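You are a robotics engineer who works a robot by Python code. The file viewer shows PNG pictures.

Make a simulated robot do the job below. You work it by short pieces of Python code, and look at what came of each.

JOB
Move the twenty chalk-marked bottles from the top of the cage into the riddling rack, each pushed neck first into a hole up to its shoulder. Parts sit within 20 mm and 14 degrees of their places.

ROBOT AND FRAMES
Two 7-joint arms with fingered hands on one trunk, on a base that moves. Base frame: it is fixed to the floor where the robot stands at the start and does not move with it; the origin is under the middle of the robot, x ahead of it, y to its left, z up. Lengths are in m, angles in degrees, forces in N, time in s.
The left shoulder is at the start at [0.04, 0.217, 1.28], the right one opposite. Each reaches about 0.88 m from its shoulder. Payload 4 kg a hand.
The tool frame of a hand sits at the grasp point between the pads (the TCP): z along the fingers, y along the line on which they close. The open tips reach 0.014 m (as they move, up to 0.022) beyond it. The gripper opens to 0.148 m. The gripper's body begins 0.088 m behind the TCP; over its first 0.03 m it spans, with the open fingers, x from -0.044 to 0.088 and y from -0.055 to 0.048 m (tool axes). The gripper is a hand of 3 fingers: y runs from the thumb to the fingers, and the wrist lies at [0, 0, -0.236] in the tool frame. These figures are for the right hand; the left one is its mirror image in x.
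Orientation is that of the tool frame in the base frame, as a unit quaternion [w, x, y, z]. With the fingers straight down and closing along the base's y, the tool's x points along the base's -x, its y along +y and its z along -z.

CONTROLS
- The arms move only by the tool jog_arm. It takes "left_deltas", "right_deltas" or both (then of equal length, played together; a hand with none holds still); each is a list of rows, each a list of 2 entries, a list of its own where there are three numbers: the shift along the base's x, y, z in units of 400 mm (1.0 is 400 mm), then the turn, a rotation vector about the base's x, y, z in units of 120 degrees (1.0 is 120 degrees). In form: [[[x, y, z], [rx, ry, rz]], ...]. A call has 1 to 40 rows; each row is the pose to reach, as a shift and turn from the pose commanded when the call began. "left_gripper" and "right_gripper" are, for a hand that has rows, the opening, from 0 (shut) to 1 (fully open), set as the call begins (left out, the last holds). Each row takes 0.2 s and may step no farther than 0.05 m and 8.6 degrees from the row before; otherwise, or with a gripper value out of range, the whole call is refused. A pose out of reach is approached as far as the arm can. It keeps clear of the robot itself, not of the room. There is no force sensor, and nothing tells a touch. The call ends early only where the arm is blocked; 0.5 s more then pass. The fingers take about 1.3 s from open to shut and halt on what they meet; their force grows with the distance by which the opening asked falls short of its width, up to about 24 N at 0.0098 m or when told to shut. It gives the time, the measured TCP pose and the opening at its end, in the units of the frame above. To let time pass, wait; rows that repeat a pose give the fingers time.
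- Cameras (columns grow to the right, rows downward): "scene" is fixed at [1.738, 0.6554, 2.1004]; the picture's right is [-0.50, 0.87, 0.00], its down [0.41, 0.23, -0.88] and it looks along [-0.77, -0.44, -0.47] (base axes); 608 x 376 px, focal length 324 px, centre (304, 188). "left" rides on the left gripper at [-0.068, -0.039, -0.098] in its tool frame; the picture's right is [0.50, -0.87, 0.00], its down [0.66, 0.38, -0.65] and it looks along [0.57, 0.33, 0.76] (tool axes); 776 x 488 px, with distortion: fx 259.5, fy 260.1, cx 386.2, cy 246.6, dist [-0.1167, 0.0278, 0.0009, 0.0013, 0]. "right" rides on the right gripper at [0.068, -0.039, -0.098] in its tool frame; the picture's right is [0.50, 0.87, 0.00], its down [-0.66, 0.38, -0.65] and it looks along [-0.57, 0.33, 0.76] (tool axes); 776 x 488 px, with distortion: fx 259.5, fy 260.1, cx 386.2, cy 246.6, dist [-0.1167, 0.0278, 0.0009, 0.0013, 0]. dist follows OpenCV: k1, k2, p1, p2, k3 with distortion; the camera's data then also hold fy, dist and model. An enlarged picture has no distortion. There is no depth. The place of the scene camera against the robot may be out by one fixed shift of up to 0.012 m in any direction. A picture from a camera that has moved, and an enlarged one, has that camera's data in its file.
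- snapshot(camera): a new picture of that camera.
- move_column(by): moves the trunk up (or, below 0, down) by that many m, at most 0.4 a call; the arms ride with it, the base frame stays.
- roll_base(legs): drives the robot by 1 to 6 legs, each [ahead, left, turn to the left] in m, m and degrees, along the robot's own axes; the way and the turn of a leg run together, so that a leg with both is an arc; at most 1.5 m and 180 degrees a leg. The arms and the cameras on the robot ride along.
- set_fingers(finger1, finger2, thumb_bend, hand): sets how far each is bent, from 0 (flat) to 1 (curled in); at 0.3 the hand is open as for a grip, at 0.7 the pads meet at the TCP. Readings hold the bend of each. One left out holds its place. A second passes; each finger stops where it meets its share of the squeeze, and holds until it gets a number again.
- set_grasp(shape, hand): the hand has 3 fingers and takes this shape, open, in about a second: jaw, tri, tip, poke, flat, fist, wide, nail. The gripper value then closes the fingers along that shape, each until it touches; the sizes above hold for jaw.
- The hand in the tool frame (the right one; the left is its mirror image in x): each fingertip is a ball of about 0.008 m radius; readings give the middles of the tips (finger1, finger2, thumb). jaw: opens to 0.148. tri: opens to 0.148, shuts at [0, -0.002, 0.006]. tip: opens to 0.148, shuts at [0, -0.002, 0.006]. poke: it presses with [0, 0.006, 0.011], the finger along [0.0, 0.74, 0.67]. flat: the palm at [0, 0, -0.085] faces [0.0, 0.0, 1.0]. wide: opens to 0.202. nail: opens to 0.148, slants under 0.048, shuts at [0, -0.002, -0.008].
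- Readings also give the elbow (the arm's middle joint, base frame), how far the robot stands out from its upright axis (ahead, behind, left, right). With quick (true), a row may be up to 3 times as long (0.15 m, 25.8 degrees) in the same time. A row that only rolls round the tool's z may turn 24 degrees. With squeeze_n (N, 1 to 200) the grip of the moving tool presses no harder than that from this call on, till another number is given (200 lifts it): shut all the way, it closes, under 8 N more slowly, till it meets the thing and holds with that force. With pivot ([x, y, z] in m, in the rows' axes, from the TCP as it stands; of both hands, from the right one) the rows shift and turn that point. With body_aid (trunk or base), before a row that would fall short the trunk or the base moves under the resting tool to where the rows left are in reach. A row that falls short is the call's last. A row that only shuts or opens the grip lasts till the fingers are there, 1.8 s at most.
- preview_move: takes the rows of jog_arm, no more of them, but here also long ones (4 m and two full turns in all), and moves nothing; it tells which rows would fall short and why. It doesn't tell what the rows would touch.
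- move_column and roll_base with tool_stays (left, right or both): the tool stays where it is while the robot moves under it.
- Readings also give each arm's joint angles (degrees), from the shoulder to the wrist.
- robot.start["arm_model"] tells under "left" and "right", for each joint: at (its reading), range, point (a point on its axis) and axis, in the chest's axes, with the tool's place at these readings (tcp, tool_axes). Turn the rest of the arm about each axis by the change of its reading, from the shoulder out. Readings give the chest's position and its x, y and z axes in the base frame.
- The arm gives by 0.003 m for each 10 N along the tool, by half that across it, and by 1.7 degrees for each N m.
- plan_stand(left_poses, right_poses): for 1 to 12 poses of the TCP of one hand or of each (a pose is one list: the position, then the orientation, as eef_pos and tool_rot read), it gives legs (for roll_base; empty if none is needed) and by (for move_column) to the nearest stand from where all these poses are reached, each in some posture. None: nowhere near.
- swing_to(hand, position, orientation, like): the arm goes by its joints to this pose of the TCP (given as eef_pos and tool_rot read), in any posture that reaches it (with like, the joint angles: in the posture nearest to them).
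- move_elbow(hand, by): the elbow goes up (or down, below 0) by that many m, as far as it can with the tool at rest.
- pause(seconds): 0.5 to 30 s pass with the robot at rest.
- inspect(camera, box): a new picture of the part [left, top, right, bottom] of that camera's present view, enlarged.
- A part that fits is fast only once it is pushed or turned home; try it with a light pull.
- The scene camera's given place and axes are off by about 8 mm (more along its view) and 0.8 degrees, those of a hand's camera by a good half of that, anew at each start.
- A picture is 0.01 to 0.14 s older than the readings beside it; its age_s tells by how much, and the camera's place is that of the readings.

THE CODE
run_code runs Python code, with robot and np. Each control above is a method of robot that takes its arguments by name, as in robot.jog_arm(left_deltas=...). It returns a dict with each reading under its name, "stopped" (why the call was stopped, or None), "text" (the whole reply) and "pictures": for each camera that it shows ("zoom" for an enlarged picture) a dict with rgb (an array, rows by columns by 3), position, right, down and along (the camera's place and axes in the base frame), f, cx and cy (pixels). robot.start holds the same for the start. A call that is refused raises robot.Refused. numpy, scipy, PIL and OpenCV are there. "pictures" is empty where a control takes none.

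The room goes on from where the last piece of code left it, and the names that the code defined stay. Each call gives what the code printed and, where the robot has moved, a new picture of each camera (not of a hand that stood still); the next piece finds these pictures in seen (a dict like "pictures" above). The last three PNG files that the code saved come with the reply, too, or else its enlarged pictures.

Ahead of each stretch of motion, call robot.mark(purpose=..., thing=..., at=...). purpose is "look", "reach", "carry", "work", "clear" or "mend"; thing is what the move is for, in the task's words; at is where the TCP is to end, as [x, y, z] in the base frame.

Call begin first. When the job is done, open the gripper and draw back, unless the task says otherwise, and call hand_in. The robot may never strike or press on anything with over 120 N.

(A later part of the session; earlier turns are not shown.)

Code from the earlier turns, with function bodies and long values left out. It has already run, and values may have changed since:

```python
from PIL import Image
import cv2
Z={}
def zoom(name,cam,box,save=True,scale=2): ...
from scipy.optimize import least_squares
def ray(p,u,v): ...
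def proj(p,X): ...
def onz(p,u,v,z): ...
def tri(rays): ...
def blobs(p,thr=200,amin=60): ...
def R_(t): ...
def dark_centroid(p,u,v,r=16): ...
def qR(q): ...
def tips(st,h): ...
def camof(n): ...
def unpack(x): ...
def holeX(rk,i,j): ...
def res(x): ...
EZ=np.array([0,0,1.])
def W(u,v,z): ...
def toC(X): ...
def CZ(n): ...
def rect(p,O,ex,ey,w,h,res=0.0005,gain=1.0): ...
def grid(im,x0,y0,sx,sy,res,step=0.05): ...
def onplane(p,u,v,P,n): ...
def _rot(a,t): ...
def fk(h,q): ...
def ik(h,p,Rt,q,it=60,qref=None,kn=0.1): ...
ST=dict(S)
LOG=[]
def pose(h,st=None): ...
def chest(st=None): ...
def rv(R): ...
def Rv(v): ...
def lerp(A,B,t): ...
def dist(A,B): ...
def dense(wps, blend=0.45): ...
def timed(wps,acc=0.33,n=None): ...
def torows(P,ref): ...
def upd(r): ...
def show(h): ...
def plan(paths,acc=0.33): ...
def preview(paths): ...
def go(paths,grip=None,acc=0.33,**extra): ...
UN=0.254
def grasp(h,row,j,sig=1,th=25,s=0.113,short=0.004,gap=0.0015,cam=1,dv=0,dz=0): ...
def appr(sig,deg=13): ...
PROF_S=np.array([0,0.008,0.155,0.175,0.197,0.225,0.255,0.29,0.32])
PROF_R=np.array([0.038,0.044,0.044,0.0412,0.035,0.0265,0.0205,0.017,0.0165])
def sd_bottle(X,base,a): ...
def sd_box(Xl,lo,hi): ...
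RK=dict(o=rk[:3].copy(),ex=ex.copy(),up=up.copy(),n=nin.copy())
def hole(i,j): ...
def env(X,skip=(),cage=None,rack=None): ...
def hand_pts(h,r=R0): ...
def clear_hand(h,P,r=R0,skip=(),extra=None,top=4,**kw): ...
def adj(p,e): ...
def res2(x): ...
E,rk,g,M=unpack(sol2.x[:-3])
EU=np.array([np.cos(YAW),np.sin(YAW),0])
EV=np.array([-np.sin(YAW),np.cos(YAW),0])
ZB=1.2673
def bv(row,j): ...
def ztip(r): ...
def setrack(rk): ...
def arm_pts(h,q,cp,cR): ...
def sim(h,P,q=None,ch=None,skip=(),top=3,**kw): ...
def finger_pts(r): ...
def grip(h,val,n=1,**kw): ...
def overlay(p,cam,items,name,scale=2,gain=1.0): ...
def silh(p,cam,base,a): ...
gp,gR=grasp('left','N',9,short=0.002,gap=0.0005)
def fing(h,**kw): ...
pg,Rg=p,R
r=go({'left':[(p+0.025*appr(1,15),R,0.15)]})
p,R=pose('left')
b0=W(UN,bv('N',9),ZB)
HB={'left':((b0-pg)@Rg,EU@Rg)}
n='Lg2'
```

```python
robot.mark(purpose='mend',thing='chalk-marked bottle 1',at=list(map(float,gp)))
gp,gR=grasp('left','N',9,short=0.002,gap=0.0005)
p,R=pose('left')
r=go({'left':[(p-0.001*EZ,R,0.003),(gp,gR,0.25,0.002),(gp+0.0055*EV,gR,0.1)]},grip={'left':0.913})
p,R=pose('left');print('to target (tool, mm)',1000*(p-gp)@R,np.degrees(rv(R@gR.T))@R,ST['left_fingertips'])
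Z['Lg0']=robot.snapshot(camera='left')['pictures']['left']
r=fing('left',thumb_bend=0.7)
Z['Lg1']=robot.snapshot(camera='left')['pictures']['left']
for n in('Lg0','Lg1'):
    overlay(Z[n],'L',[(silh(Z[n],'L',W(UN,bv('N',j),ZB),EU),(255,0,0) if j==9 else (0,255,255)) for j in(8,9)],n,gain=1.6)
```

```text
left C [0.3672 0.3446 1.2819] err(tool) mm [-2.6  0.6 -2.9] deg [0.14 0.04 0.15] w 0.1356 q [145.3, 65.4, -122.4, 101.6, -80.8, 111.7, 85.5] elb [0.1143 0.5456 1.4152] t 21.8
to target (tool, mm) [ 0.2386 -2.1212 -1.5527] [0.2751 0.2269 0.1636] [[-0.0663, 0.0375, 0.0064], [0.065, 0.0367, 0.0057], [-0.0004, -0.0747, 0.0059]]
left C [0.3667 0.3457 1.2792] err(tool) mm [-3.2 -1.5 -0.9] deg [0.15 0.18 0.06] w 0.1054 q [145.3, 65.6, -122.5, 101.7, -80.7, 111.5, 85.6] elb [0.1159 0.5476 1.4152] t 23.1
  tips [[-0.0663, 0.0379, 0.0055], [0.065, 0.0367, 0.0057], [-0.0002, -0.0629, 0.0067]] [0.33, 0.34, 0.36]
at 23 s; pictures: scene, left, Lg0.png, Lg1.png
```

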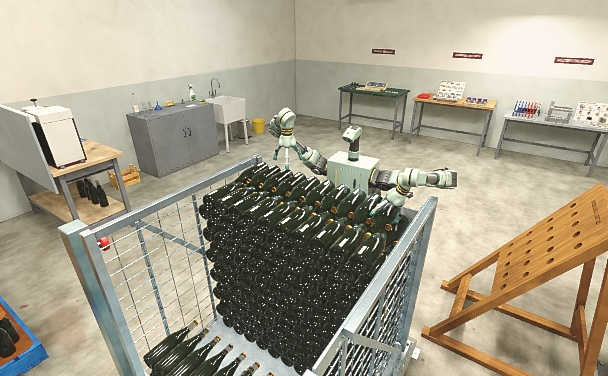

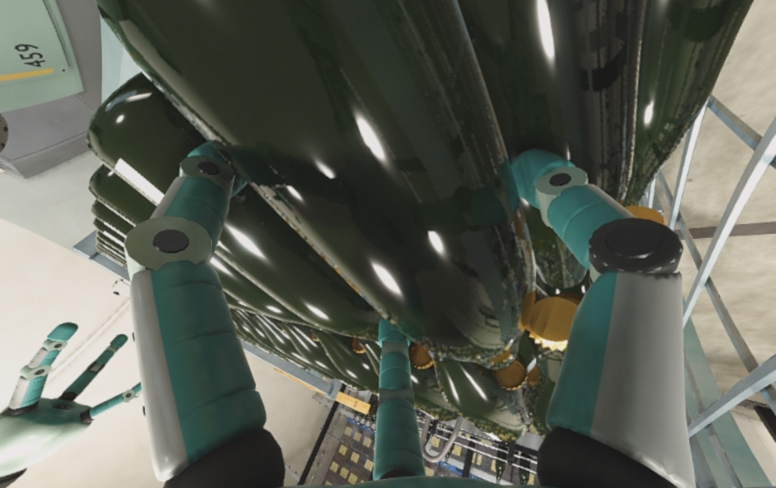

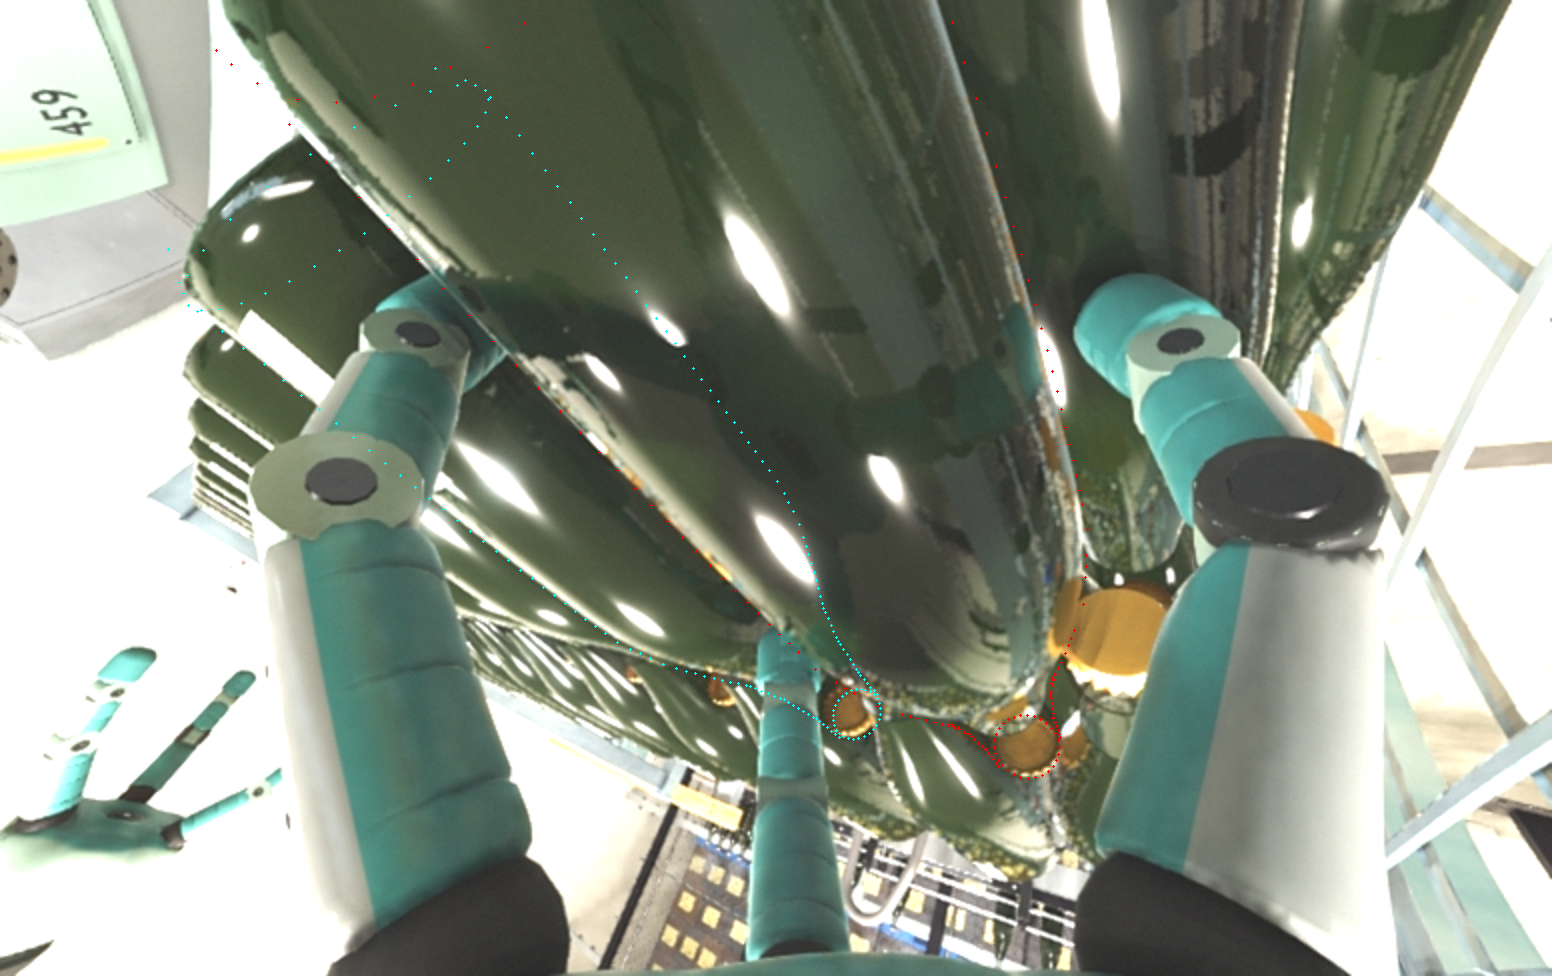

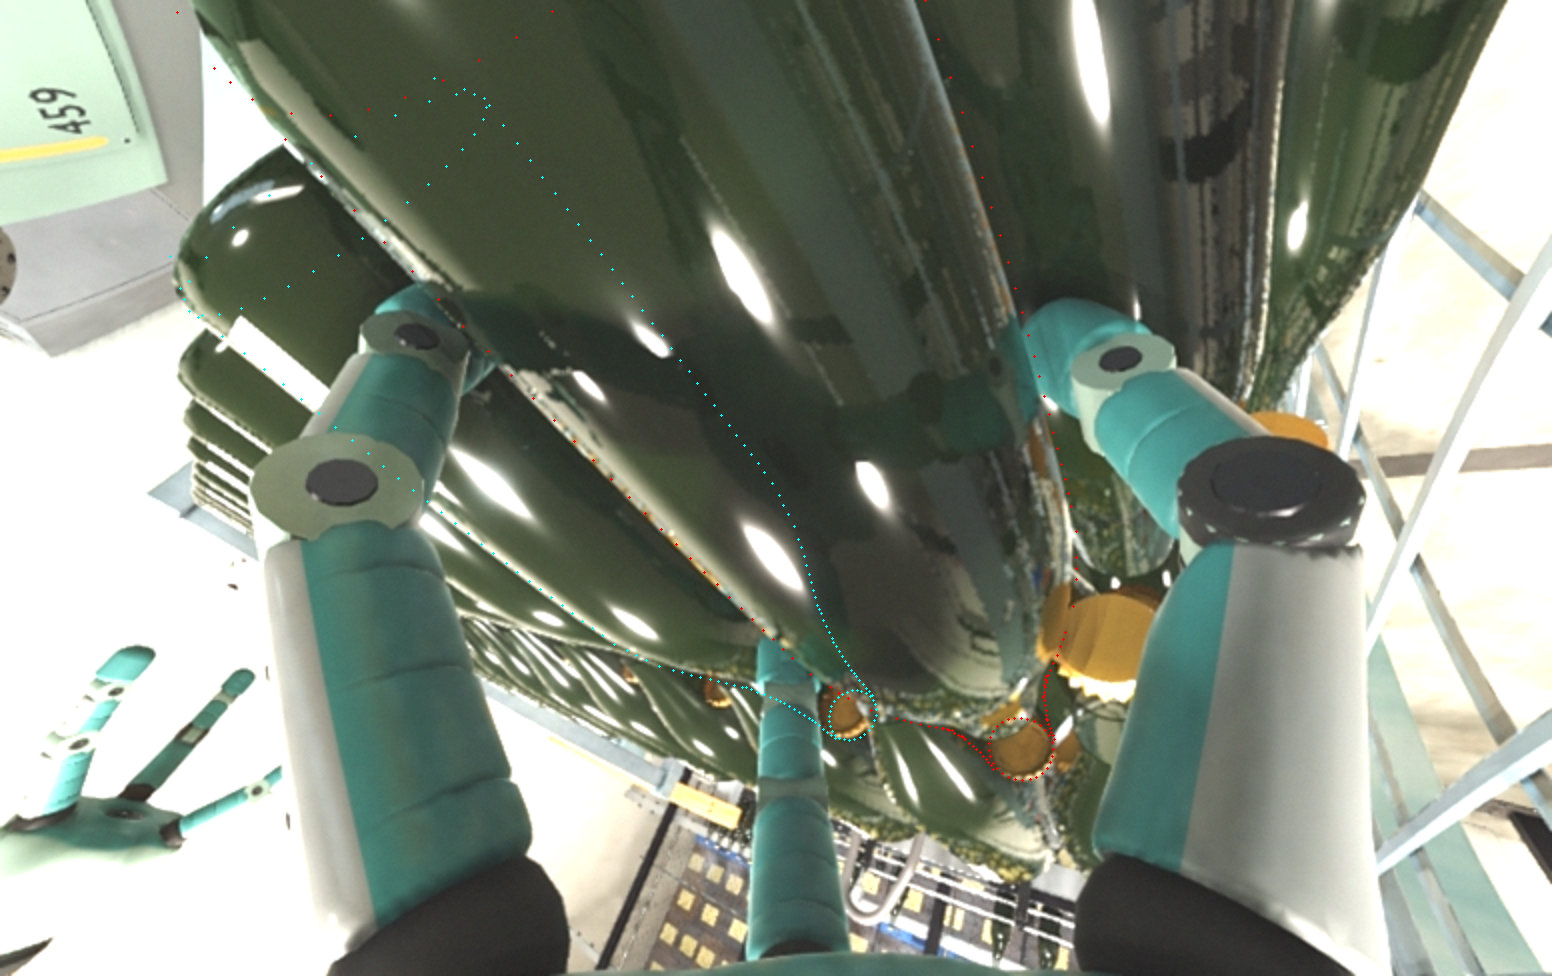

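```python
r=fing('left',finger1=0.42,finger2=0.42)
Z['Lg0']=robot.snapshot(camera='left')['pictures']['left']
p,R=pose('left');pg,Rg=p,R;HB={'left':((b0-pg)@Rg,EU@Rg)};print(HB)
robot.mark(purpose='carry',thing='chalk-marked bottle 1',at=list(map(float,hole(0,2)-RK['n']*0.13)))
r=go({'left':[(p+0.012*EZ,R,0.04)]});print(ST['left_fingertips'],ST['left_bend'])
Z['Lg1']=robot.snapshot(camera='left')['pictures']['left']
p,R=pose('left')
for n in('Lg0','Lg1'):
    overlay(Z[n],'L',[(silh(Z[n],'L',W(UN,bv('N',j),ZB),EU),(255,0,0) if j==9 else (0,255,255)) for j in(8,9)]+([(silh(Z[n],'L',p+R@HB['left'][0],R@HB['left'][1]),(255,255,0))] if n=='Lg1' else []),n,gain=1.6)
```

```text
left C [0.3671 0.3445 1.2804] err(tool) mm [-2.7  0.1 -1.5] deg [ 0.02 -0.13 -0.13] w 0.0989 q [145.2, 65.4, -122.5, 101.5, -80.5, 111.7, 85.7] elb [0.1174 0.5486 1.4157] t 24.2
  tips [[-0.0564, 0.0337, 0.0073], [0.0544, 0.0319, 0.0056], [-0.0003, -0.0648, 0.0072]] [0.39, 0.4, 0.38]
{'left': (array([-0.1131, -0.0137,  0.0081]), array([1.    , 0.0019, 0.001 ]))}
left C [0.3683 0.3462 1.2927] err(tool) mm [-1.5 -1.3 -2.5] deg [-0.2   0.04 -0.32] w 0.0943 q [145.9, 64.7, -122.1, 99.9, -80.6, 113.4, 84.8] elb [0.1113 0.5454 1.4217] t 26.1
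[[-0.0516, 0.0303, 0.0081], [0.0524, 0.0301, 0.0059], [0.0002, -0.0656, 0.0069]] [0.42, 0.42, 0.42]
at 26 s; pictures: scene, left, Lg0.png, Lg1.png
```

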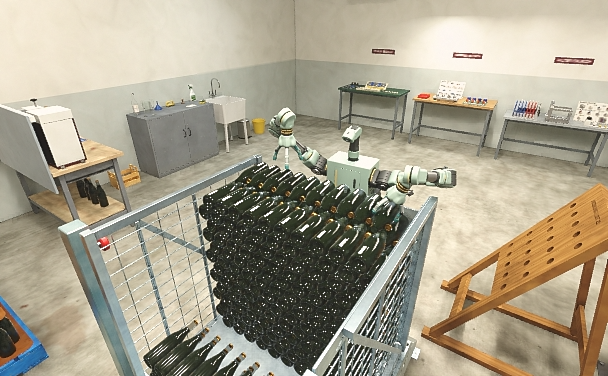

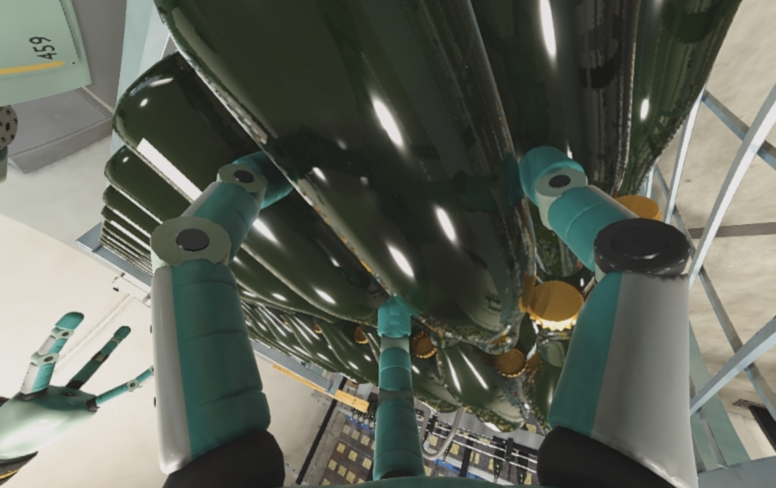

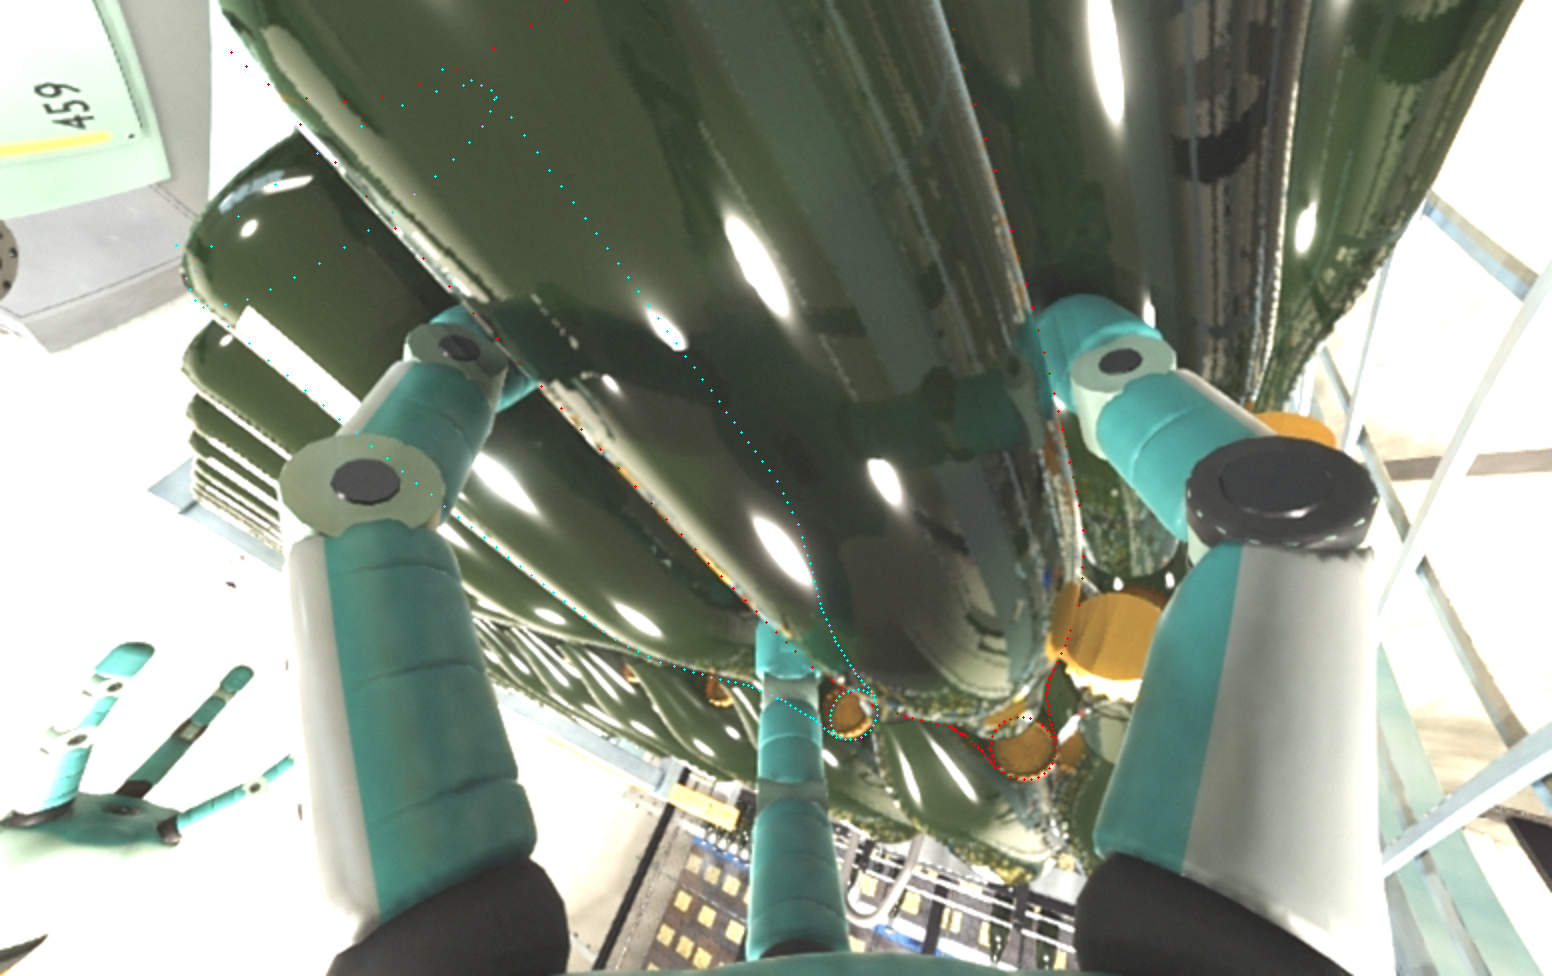

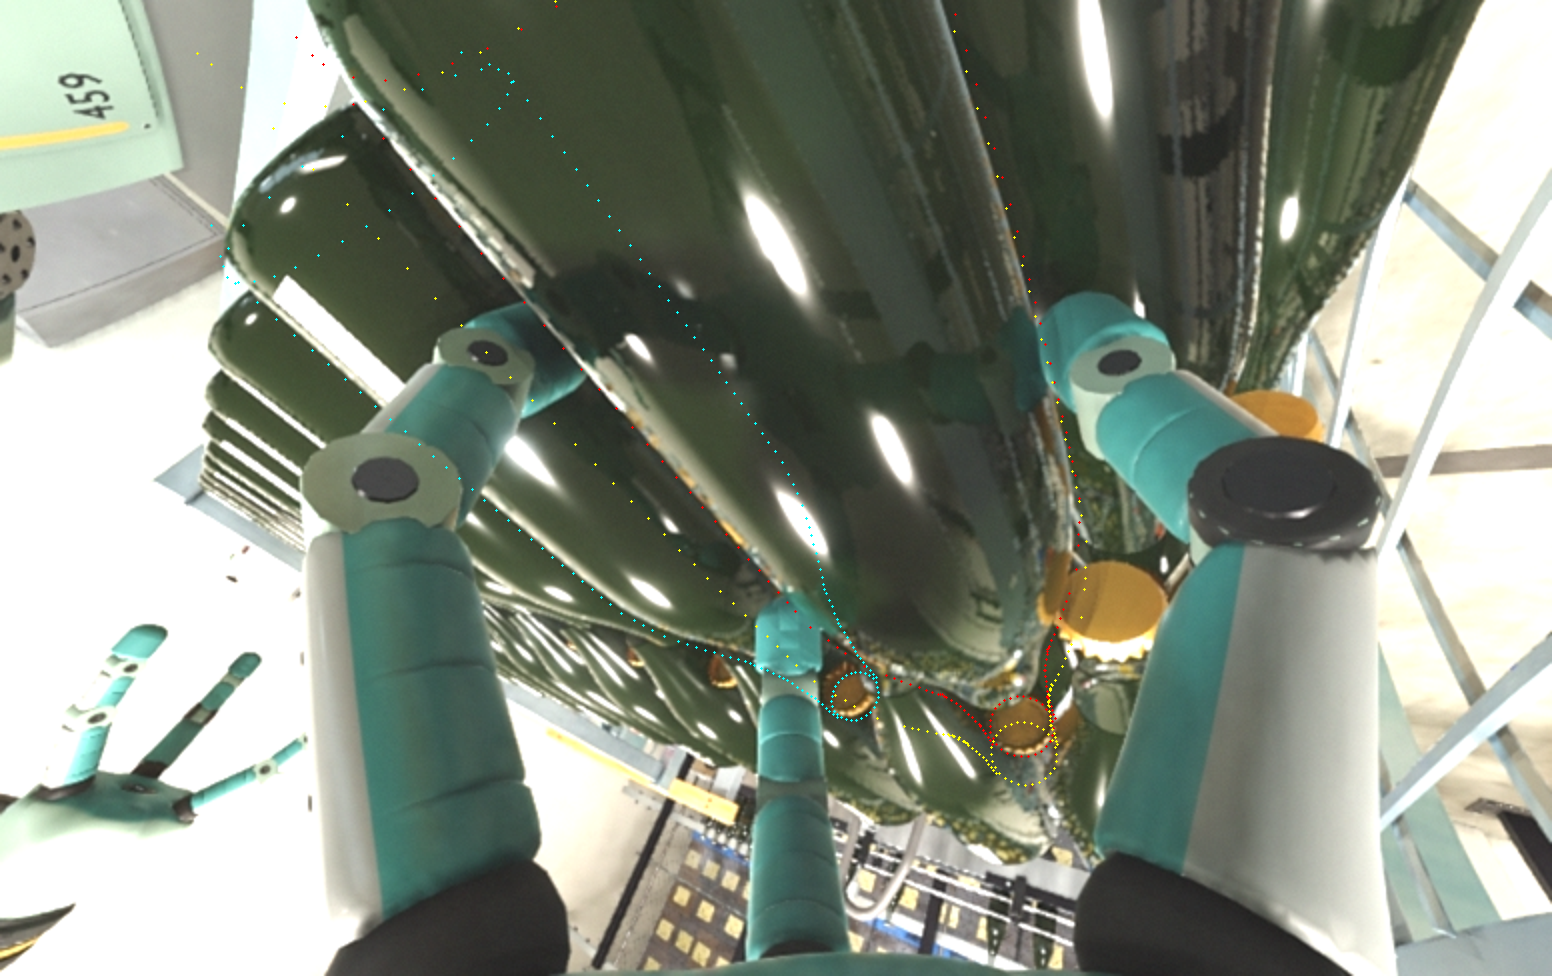

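```python
zoom('handL6','scene',[352,180,432,232])
for l in LOG: print(l['clock'],l['left_gripper_width'],l['left_bend'],l['left_fingertips'],np.round(toC(l['left_eef_pos']),4),l['left_joint angles'])
print(LOG[-1]['text'])
```

```text
handL6 {'position': array([1.738 , 0.6554, 2.1004]), 'right': array([-0.4956,  0.8685,  0.    ]), 'down': array([ 0.4051,  0.2311, -0.8846]), 'along': array([-0.7683, -0.4384, -0.4664]), 'f': 2339.3, 'cx': -332.3, 'cy': 57.8, 'age_s': 0.078} (376, 608, 3)
6.3 0.1345 [0.34, 0.33, 0.34] [[-0.0646, 0.0373, 0.0059], [0.0665, 0.038, 0.0061], [-0.0001, -0.0757, 0.0055]] [0.3657 0.359  1.3594] [124.8, 62.4, -82.2, 88.7, -108.8, 148.7, 71.3]
8.2 0.1345 [0.34, 0.33, 0.34] [[-0.0646, 0.0373, 0.0059], [0.0665, 0.038, 0.0061], [-0.0001, -0.0757, 0.0055]] [0.3654 0.3579 1.3602] [162.1, 54.0, -142.4, 88.6, -70.6, 117.6, 71.1]
10.1 0.1345 [0.34, 0.33, 0.34] [[-0.0646, 0.0373, 0.0059], [0.0665, 0.038, 0.0061], [-0.0001, -0.0757, 0.0055]] [0.3677 0.3424 1.2859] [150.1, 63.1, -129.2, 100.9, -76.8, 109.3, 84.7]
12.8 0.1037 [0.46, 0.43, 0.39] [[-0.0436, 0.0297, 0.0053], [0.0487, 0.0304, 0.0056], [0.0002, -0.0674, 0.0059]] [0.3682 0.3416 1.2846] [150.0, 63.1, -129.3, 100.6, -76.8, 109.4, 84.6]
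14.0 0.0705 [0.64, 0.63, 0.45] [[-0.0158, 0.017, 0.0012], [0.0182, 0.0183, 0.0012], [-0.0003, -0.0556, 0.0053]] [0.3677 0.3507 1.3114] [148.5, 62.3, -123.8, 96.6, -80.3, 116.4, 81.8]
15.4 0.1359 [0.33, 0.34, 0.34] [[-0.0654, 0.038, 0.0065], [0.065, 0.0367, 0.0057], [0.0005, -0.0758, 0.0063]] [0.3699 0.3469 1.3084] [148.2, 62.6, -123.9, 97.3, -79.9, 115.7, 82.3]
16.8 0.1353 [0.33, 0.34, 0.34] [[-0.0657, 0.0371, 0.0058], [0.065, 0.0367, 0.0057], [0.0, -0.0752, 0.0057]] [0.3663 0.342  1.2837] [146.2, 65.3, -123.2, 102.1, -79.9, 111.2, 85.8]
18.2 0.1077 [0.33, 0.34, 0.35] [[-0.0657, 0.0371, 0.0058], [0.065, 0.0367, 0.0057], [0.0007, -0.0655, 0.0078]] [0.365  0.3433 1.282 ] [146.1, 65.3, -123.2, 102.2, -80.0, 111.1, 85.9]
19.6 0.1043 [0.34, 0.34, 0.36] [[-0.0646, 0.0385, 0.0064], [0.065, 0.0367, 0.0057], [0.0009, -0.0622, 0.0071]] [0.3641 0.3508 1.3062] [148.2, 64.1, -123.1, 98.3, -81.0, 116.1, 82.4]
21.8 0.1356 [0.33, 0.34, 0.33] [[-0.0663, 0.0375, 0.0064], [0.065, 0.0367, 0.0057], [-0.0004, -0.0747, 0.0059]] [0.3672 0.3446 1.2819] [145.3, 65.4, -122.4, 101.6, -80.8, 111.7, 85.5]
23.1 0.1054 [0.33, 0.34, 0.36] [[-0.0663, 0.0379, 0.0055], [0.065, 0.0367, 0.0057], [-0.0002, -0.0629, 0.0067]] [0.3667 0.3457 1.2792] [145.3, 65.6, -122.5, 101.7, -80.7, 111.5, 85.6]
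24.2 0.0989 [0.39, 0.4, 0.38] [[-0.0564, 0.0337, 0.0073], [0.0544, 0.0319, 0.0056], [-0.0003, -0.0648, 0.0072]] [0.3671 0.3445 1.2804] [145.2, 65.4, -122.5, 101.5, -80.5, 111.7, 85.7]
26.1 0.0943 [0.42, 0.42, 0.42] [[-0.0516, 0.0303, 0.0081], [0.0524, 0.0301, 0.0059], [0.0002, -0.0656, 0.0069]] [0.3683 0.3462 1.2927] [145.9, 64.7, -122.1, 99.9, -80.6, 113.4, 84.8]
clock: 26.1
left_eef_pos: [0.3909, 0.3205, 1.2927]
left_tool_rot: [0.217, 0.976, -0.03, -0.006]
left_gripper_width: 0.0943
left_shape: fingers
left_bend: [0.42, 0.42, 0.42]
left_fingertips: [[-0.0516, 0.0303, 0.0081], [0.0524, 0.0301, 0.0059], [0.0002, -0.0656, 0.0069]]
left_joint angles: [145.9, 64.7, -122.1, 99.9, -80.6, 113.4, 84.8]
left_elbow: [0.1479, 0.5366, 1.4217]
right_eef_pos: [0.3889, -0.2295, 1.4347]
right_tool_rot: [-0.001, 0.0, 1.0, 0.0]
right_gripper_width: 0.1481
right_shape: jaw
right_bend: [0.3, 0.3, 0.3]
right_fingertips: [[0.071, 0.041, 0.0059], [-0.0706, 0.0412, 0.0062], [-0.0001, -0.0816, 0.0059]]
right_joint angles: [148.1, 36.1, -106.5, 84.1, -106.6, 149.8, 79.1]
right_elbow: [0.2128, -0.4071, 1.5396]
left joints allow a turn about the tool's z of: [250.0, -90.0]
trunk travel left (down, up): [-0.45, 0.056]
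robot x, y, heading: [0.0009, 0.0029, -0.2]
stands out: [0.472, 0.276, 0.612, 0.484]
chest position: [0.0042, 0.0019, 1.2805]
chest axes: [[1.0, 0.0001, -0.0034], [-0.0001, 1.0, -0.0009], [0.0034, 0.0009, 1.0]]
at 26 s; pictures: handL6.png
```

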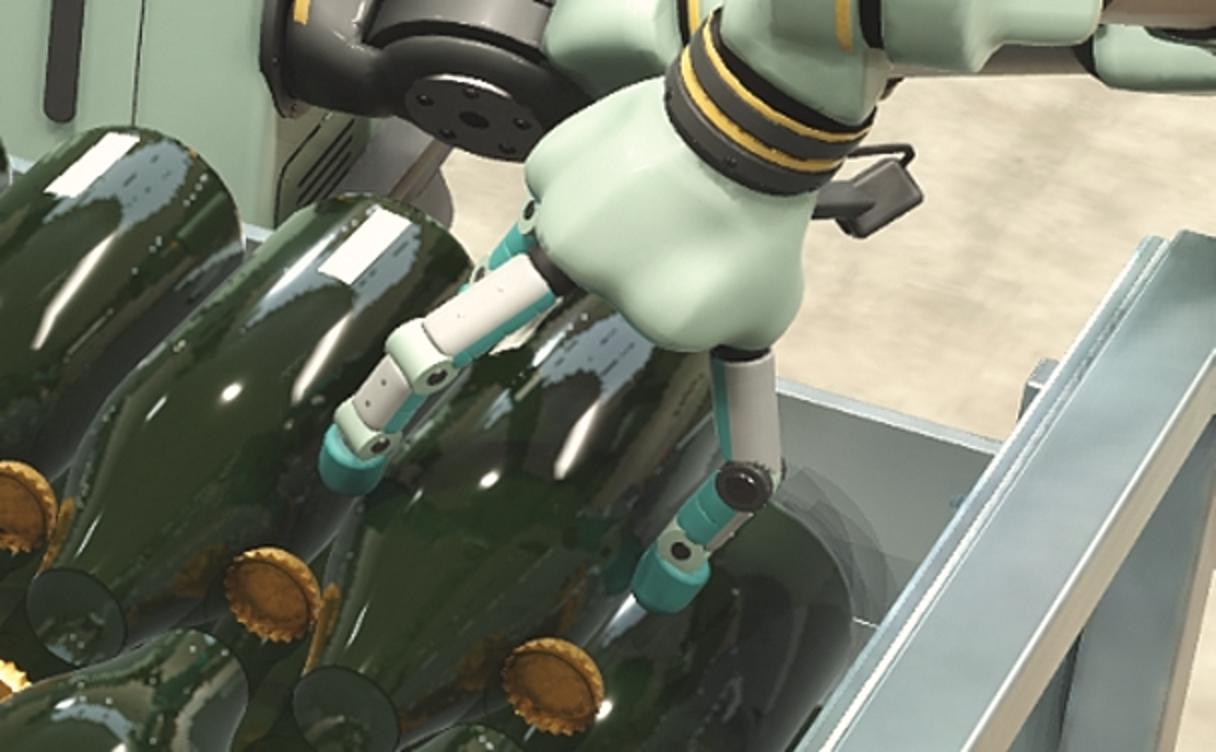

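```python
def raycast(o,D,skip=(),maxd=3.0):
    t=np.full(len(D),0.02)
    for k in range(60):
        d=np.min(list(env(o+D*t[:,None],skip).values()),0);t=np.minimum(t+np.maximum(d,0)*0.9,maxd)
    return t
def track(pa,pb,mask,n=400):
    ga=cv2.cvtColor(pa['rgb'],cv2.COLOR_RGB2GRAY);gb=cv2.cvtColor(pb['rgb'],cv2.COLOR_RGB2GRAY)
    f=lambda g:(255*(cv2.GaussianBlur(g,(0,0),0.8)/255.)**0.6).astype(np.uint8)
    ga,gb=f(ga),f(gb)
    a=cv2.goodFeaturesToTrack(ga,n,0.02,6,mask=mask)
    b,s,e=cv2.calcOpticalFlowPyrLK(ga,gb,a,None,winSize=(13,13),maxLevel=3)
    a2,s2,e=cv2.calcOpticalFlowPyrLK(gb,ga,b,None,winSize=(13,13),maxLevel=3)
    ok=(s[:,0]==1)&(np.linalg.norm(a2-a,axis=2)[:,0]<0.3)
    return a[ok,0]+.5,b[ok,0]+.5
def camshift(pa,pb,cam,h,st,mask):
    a,b=track(pa,pb,mask);c=adj(pa,E[cam]);D=np.array([ray(c,u,v)[1] for u,v in a]);t=raycast(c['position'],D)
    X=c['position']+D*t[:,None];p,R=pose(h,st)
    def rs(x):
        q=dict(c);Rr=Rv(R@x[3:]);q['position']=p+R@x[:3]+Rr@(c['position']-p)
        for k in('right','down','along'): q[k]=Rr@c[k]
        return (proj(q,X)-b).ravel()
    s=least_squares(rs,np.zeros(6),loss='cauchy',f_scale=0.3,x_scale=0.001)
    print('n',len(a),'near',(t<0.3).sum(),'med res',np.median(np.abs(s.fun)).round(2),'shift(tool) mm',np.round(1000*s.x[:3],2),'deg',np.round(np.degrees(s.x[3:]),2));return s.x
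mask=np.zeros((488,776),np.uint8)
cv2.fillPoly(mask,[np.array([[100,40],[165,40],[235,150],[190,185],[140,235],[135,300],[0,300],[0,190],[95,185]]),np.array([[280,300],[365,310],[370,440],[280,420]]),np.array([[420,345],[480,350],[490,385],[560,385],[545,440],[420,450]]),np.array([[530,275],[585,275],[580,335],[530,335]]),np.array([[700,20],[776,0],[776,488],[705,488]])],255)
stA=dict(ST);A=robot.snapshot(camera='left')['pictures']['left']
robot.mark(purpose='mend',thing='chalk-marked bottle 1',at=list(map(float,gp)))
r=grip('left',0.913)
B=robot.snapshot(camera='left')['pictures']['left']
camshift(A,B,'L','left',stA,mask)
```

```text
left C [0.3671 0.3436 1.2922] err(tool) mm [-2.7  0.8 -0.9] deg [-0.08 -0.04  0.01] w 0.1347 q [146.0, 64.6, -122.0, 100.1, -80.6, 113.4, 84.7] elb [0.1175 0.5468 1.422 ] t 27.7
  tips [[-0.0656, 0.0377, 0.0055], [0.0657, 0.0387, 0.0059], [-0.0002, -0.0751, 0.0057]] [0.34, 0.33, 0.34]
n 223 near 75 med res 0.12 shift(tool) mm [-0.45  1.55  0.36] deg [ 0.14 -0.12  0.39]
at 28 s; pictures: scene, left
```

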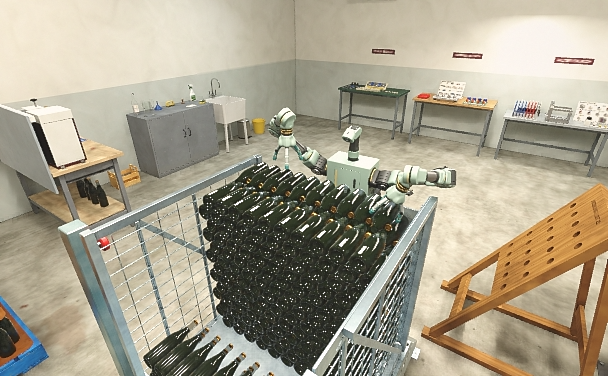

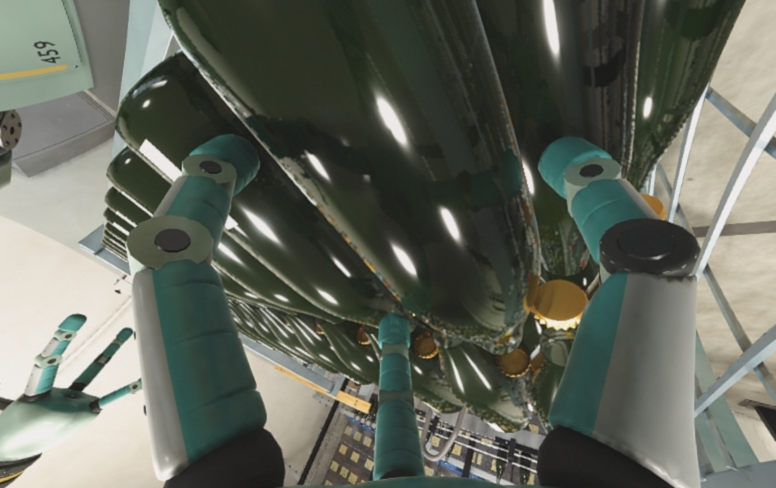

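```python
gp,gR=grasp('left','N',9,th=24,short=-0.004,gap=-0.002)
p,R=pose('left');print(toC(gp),(gp-p)@R)
stA=dict(ST);A=B
r=go({'left':[(gp,gR,0.12)]})
p,R=pose('left');print('to target (tool, mm)',1000*(p-gp)@R,np.degrees(rv(R@gR.T))@R,ST['left_fingertips'])
B=robot.snapshot(camera='left')['pictures']['left'];camshift(A,B,'L','left',stA,mask)
Z['Lg0']=B;stA=dict(ST);A=B
r=grip('left',0.0)
B=robot.snapshot(camera='left')['pictures']['left'];camshift(A,B,'L','left',stA,mask);Z['Lg1']=B
p,R=pose('left');HB={'left':((b0-p)@R,EU@R)};print(HB)
for n in('Lg0','Lg1'):
    overlay(Z[n],'L',[(silh(Z[n],'L',W(UN,bv('N',j),ZB),EU),(255,0,0) if j==9 else (0,255,255)) for j in(8,9)],n,gain=1.6)
```

```text
[0.367  0.3416 1.2747] [-0.0002 -0.0056  0.0167]
left C [0.3686 0.3446 1.28  ] err(tool) mm [-1.1  0.2 -7. ] deg [ 0.24 -0.11  0.33] w 0.134 q [144.8, 64.8, -122.0, 101.7, -81.4, 111.9, 85.7] elb [0.1186 0.5444 1.4174] t 28.9
to target (tool, mm) [ 1.6308 -0.5939 -6.0684] [ 0.3252 -0.0759  0.3232] [[-0.0658, 0.0371, 0.0059], [0.0657, 0.0387, 0.0059], [-0.0002, -0.0751, 0.0057]]
n 130 near 33 med res 0.36 shift(tool) mm [ 0.2  -5.11 11.02] deg [ 1.3  -0.38  0.13]
left C [0.3673 0.3402 1.2777] err(tool) mm [-2.4  3.4 -3.1] deg [0.02 0.03 0.25] w 0.0879 q [144.6, 65.0, -121.9, 102.2, -81.1, 111.2, 86.4] elb [0.1177 0.5467 1.4174] t 32.3
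  tips [[-0.0358, 0.0315, 0.0043], [0.0348, 0.0312, 0.0052], [0.0001, -0.0657, 0.006]] [0.49, 0.5, 0.42]
n 173 near 66 med res 0.27 shift(tool) mm [-0.29  2.01  2.21] deg [-0.26  0.22  0.01]
{'left': (array([-0.1134, -0.0157,  0.0041]), array([ 1.    , -0.0041,  0.0012]))}
at 32 s; pictures: scene, left, Lg0.png, Lg1.png
```

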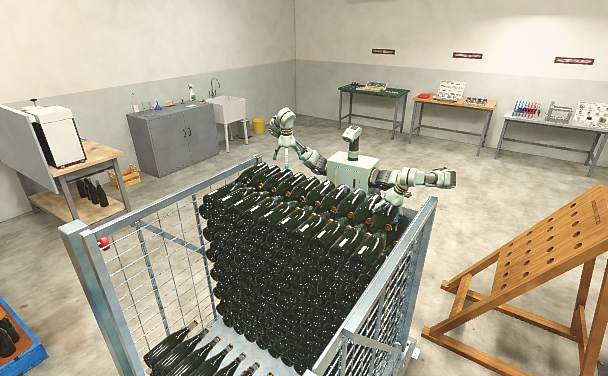

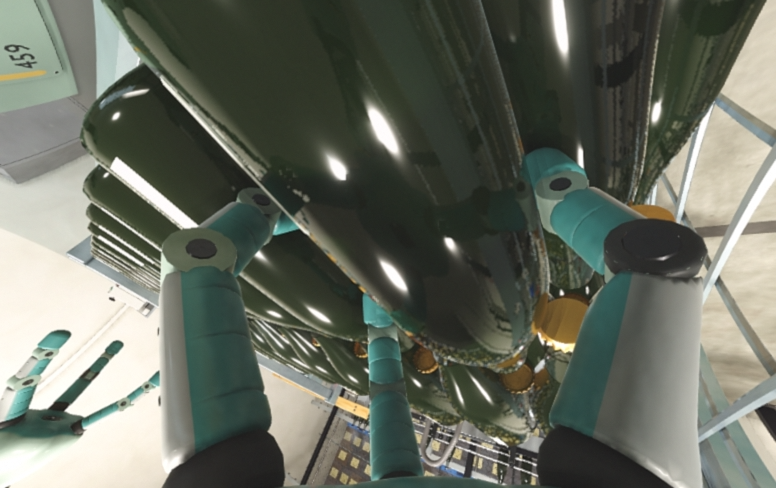

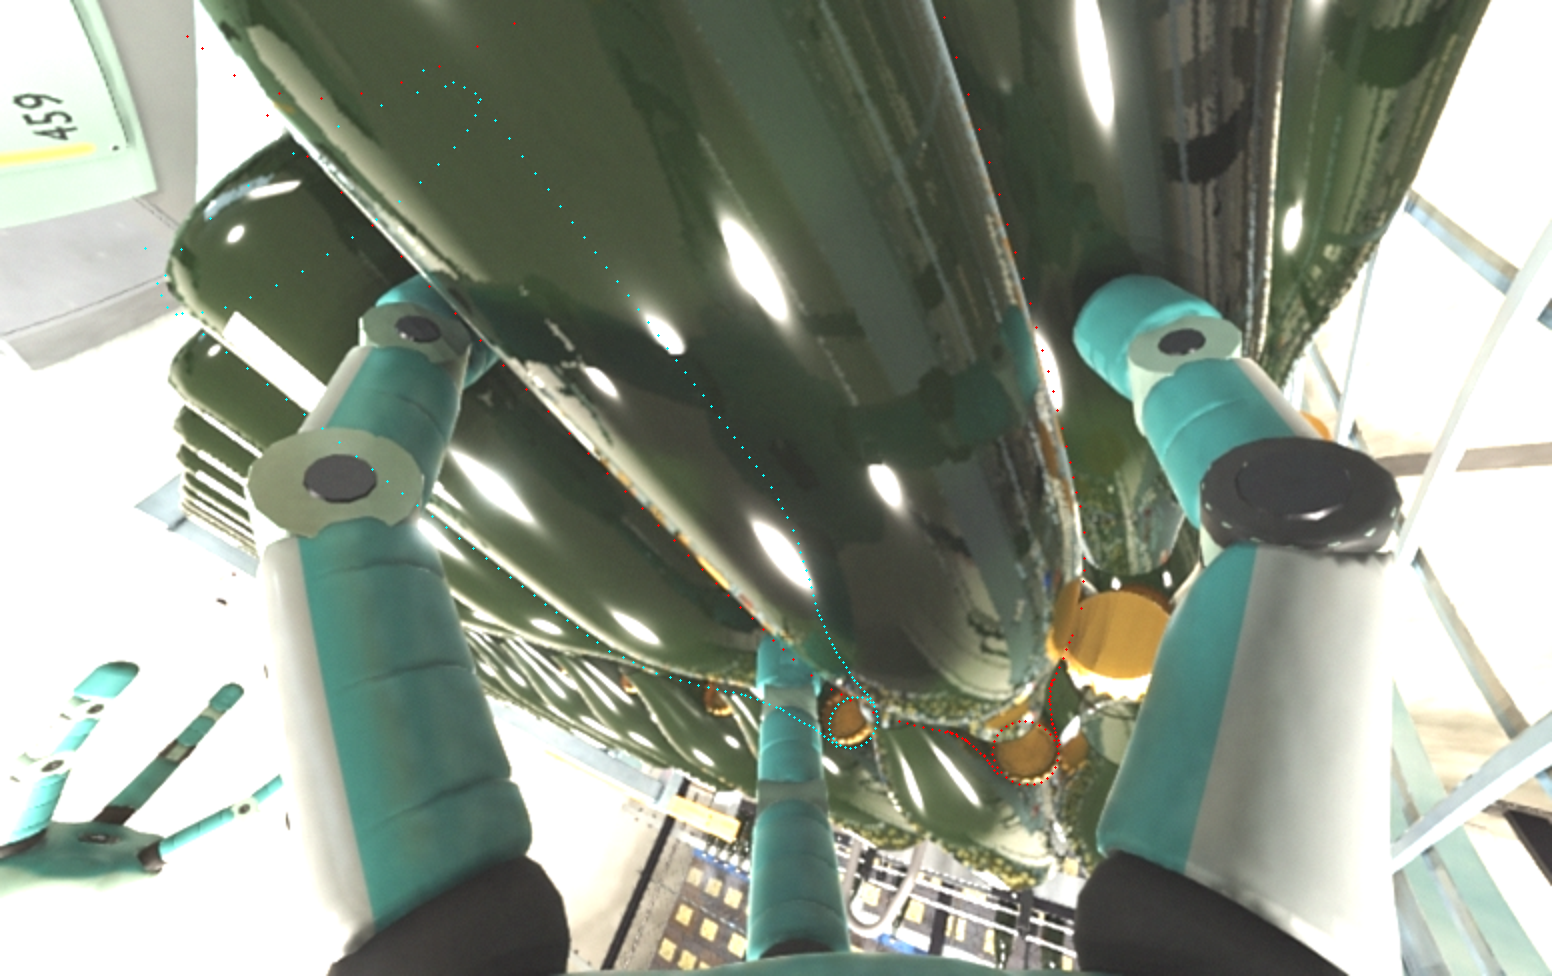

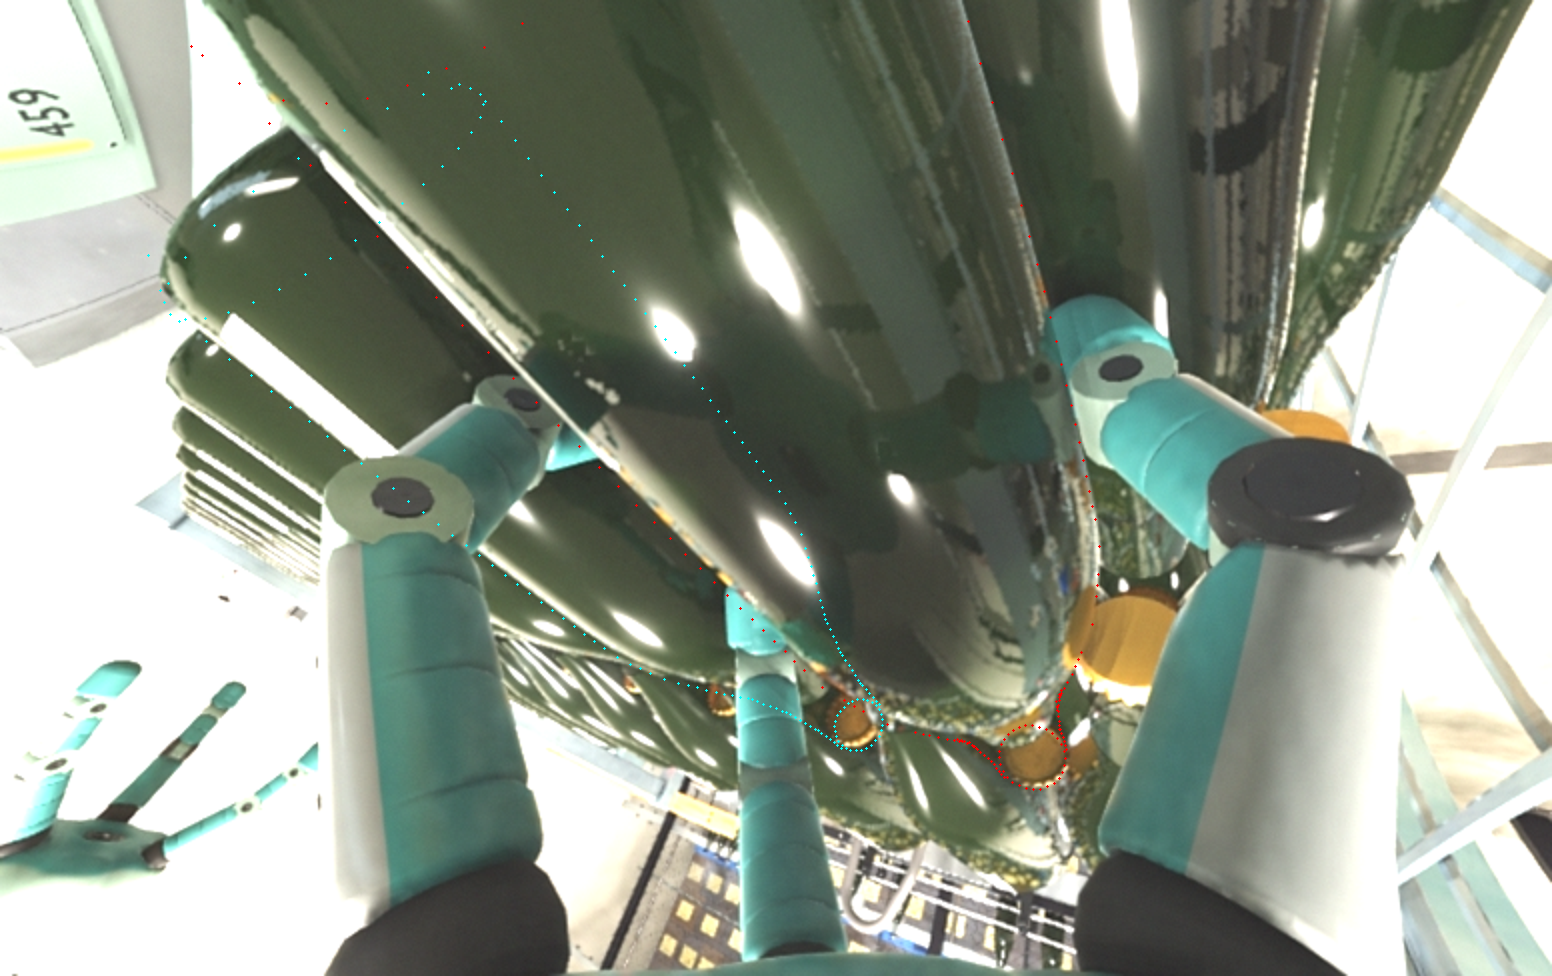

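```python
robot.mark(purpose='carry',thing='chalk-marked bottle 1',at=list(map(float,hole(0,2)-RK['n']*0.13)))
stA=dict(ST);A=B
p,R=pose('left')
r=go({'left':[(p+0.014*EZ,R,0.1)]});print(ST['left_fingertips'],ST['left_bend'])
B=robot.snapshot(camera='left')['pictures']['left'];camshift(A,B,'L','left',stA,mask);Z['Lg2']=B
p,R=pose('left')
n='Lg2';overlay(Z[n],'L',[(silh(Z[n],'L',W(UN,bv('N',j),ZB),EU),(255,0,0) if j==9 else (0,255,255)) for j in(8,9)]+[(silh(Z[n],'L',p+R@HB['left'][0],R@HB['left'][1]),(255,255,0))],n,gain=1.6)
```

```text
left C [0.3671 0.3405 1.2836] err(tool) mm [-2.6 -0.2  4.2] deg [-0.57 -0.31  0.3 ] w 0.0871 q [144.9, 64.9, -121.5, 101.4, -80.8, 112.5, 85.6] elb [0.1198 0.5441 1.4186] t 33.8
[[-0.0357, 0.027, 0.0062], [0.0358, 0.0269, 0.0056], [-0.0002, -0.0699, 0.0053]] [0.5, 0.5, 0.41]
n 173 near 60 med res 0.37 shift(tool) mm [ 0.06  1.89 -4.49] deg [-0.67 -0.32  0.03]
at 34 s; pictures: scene, left, Lg2.png
```

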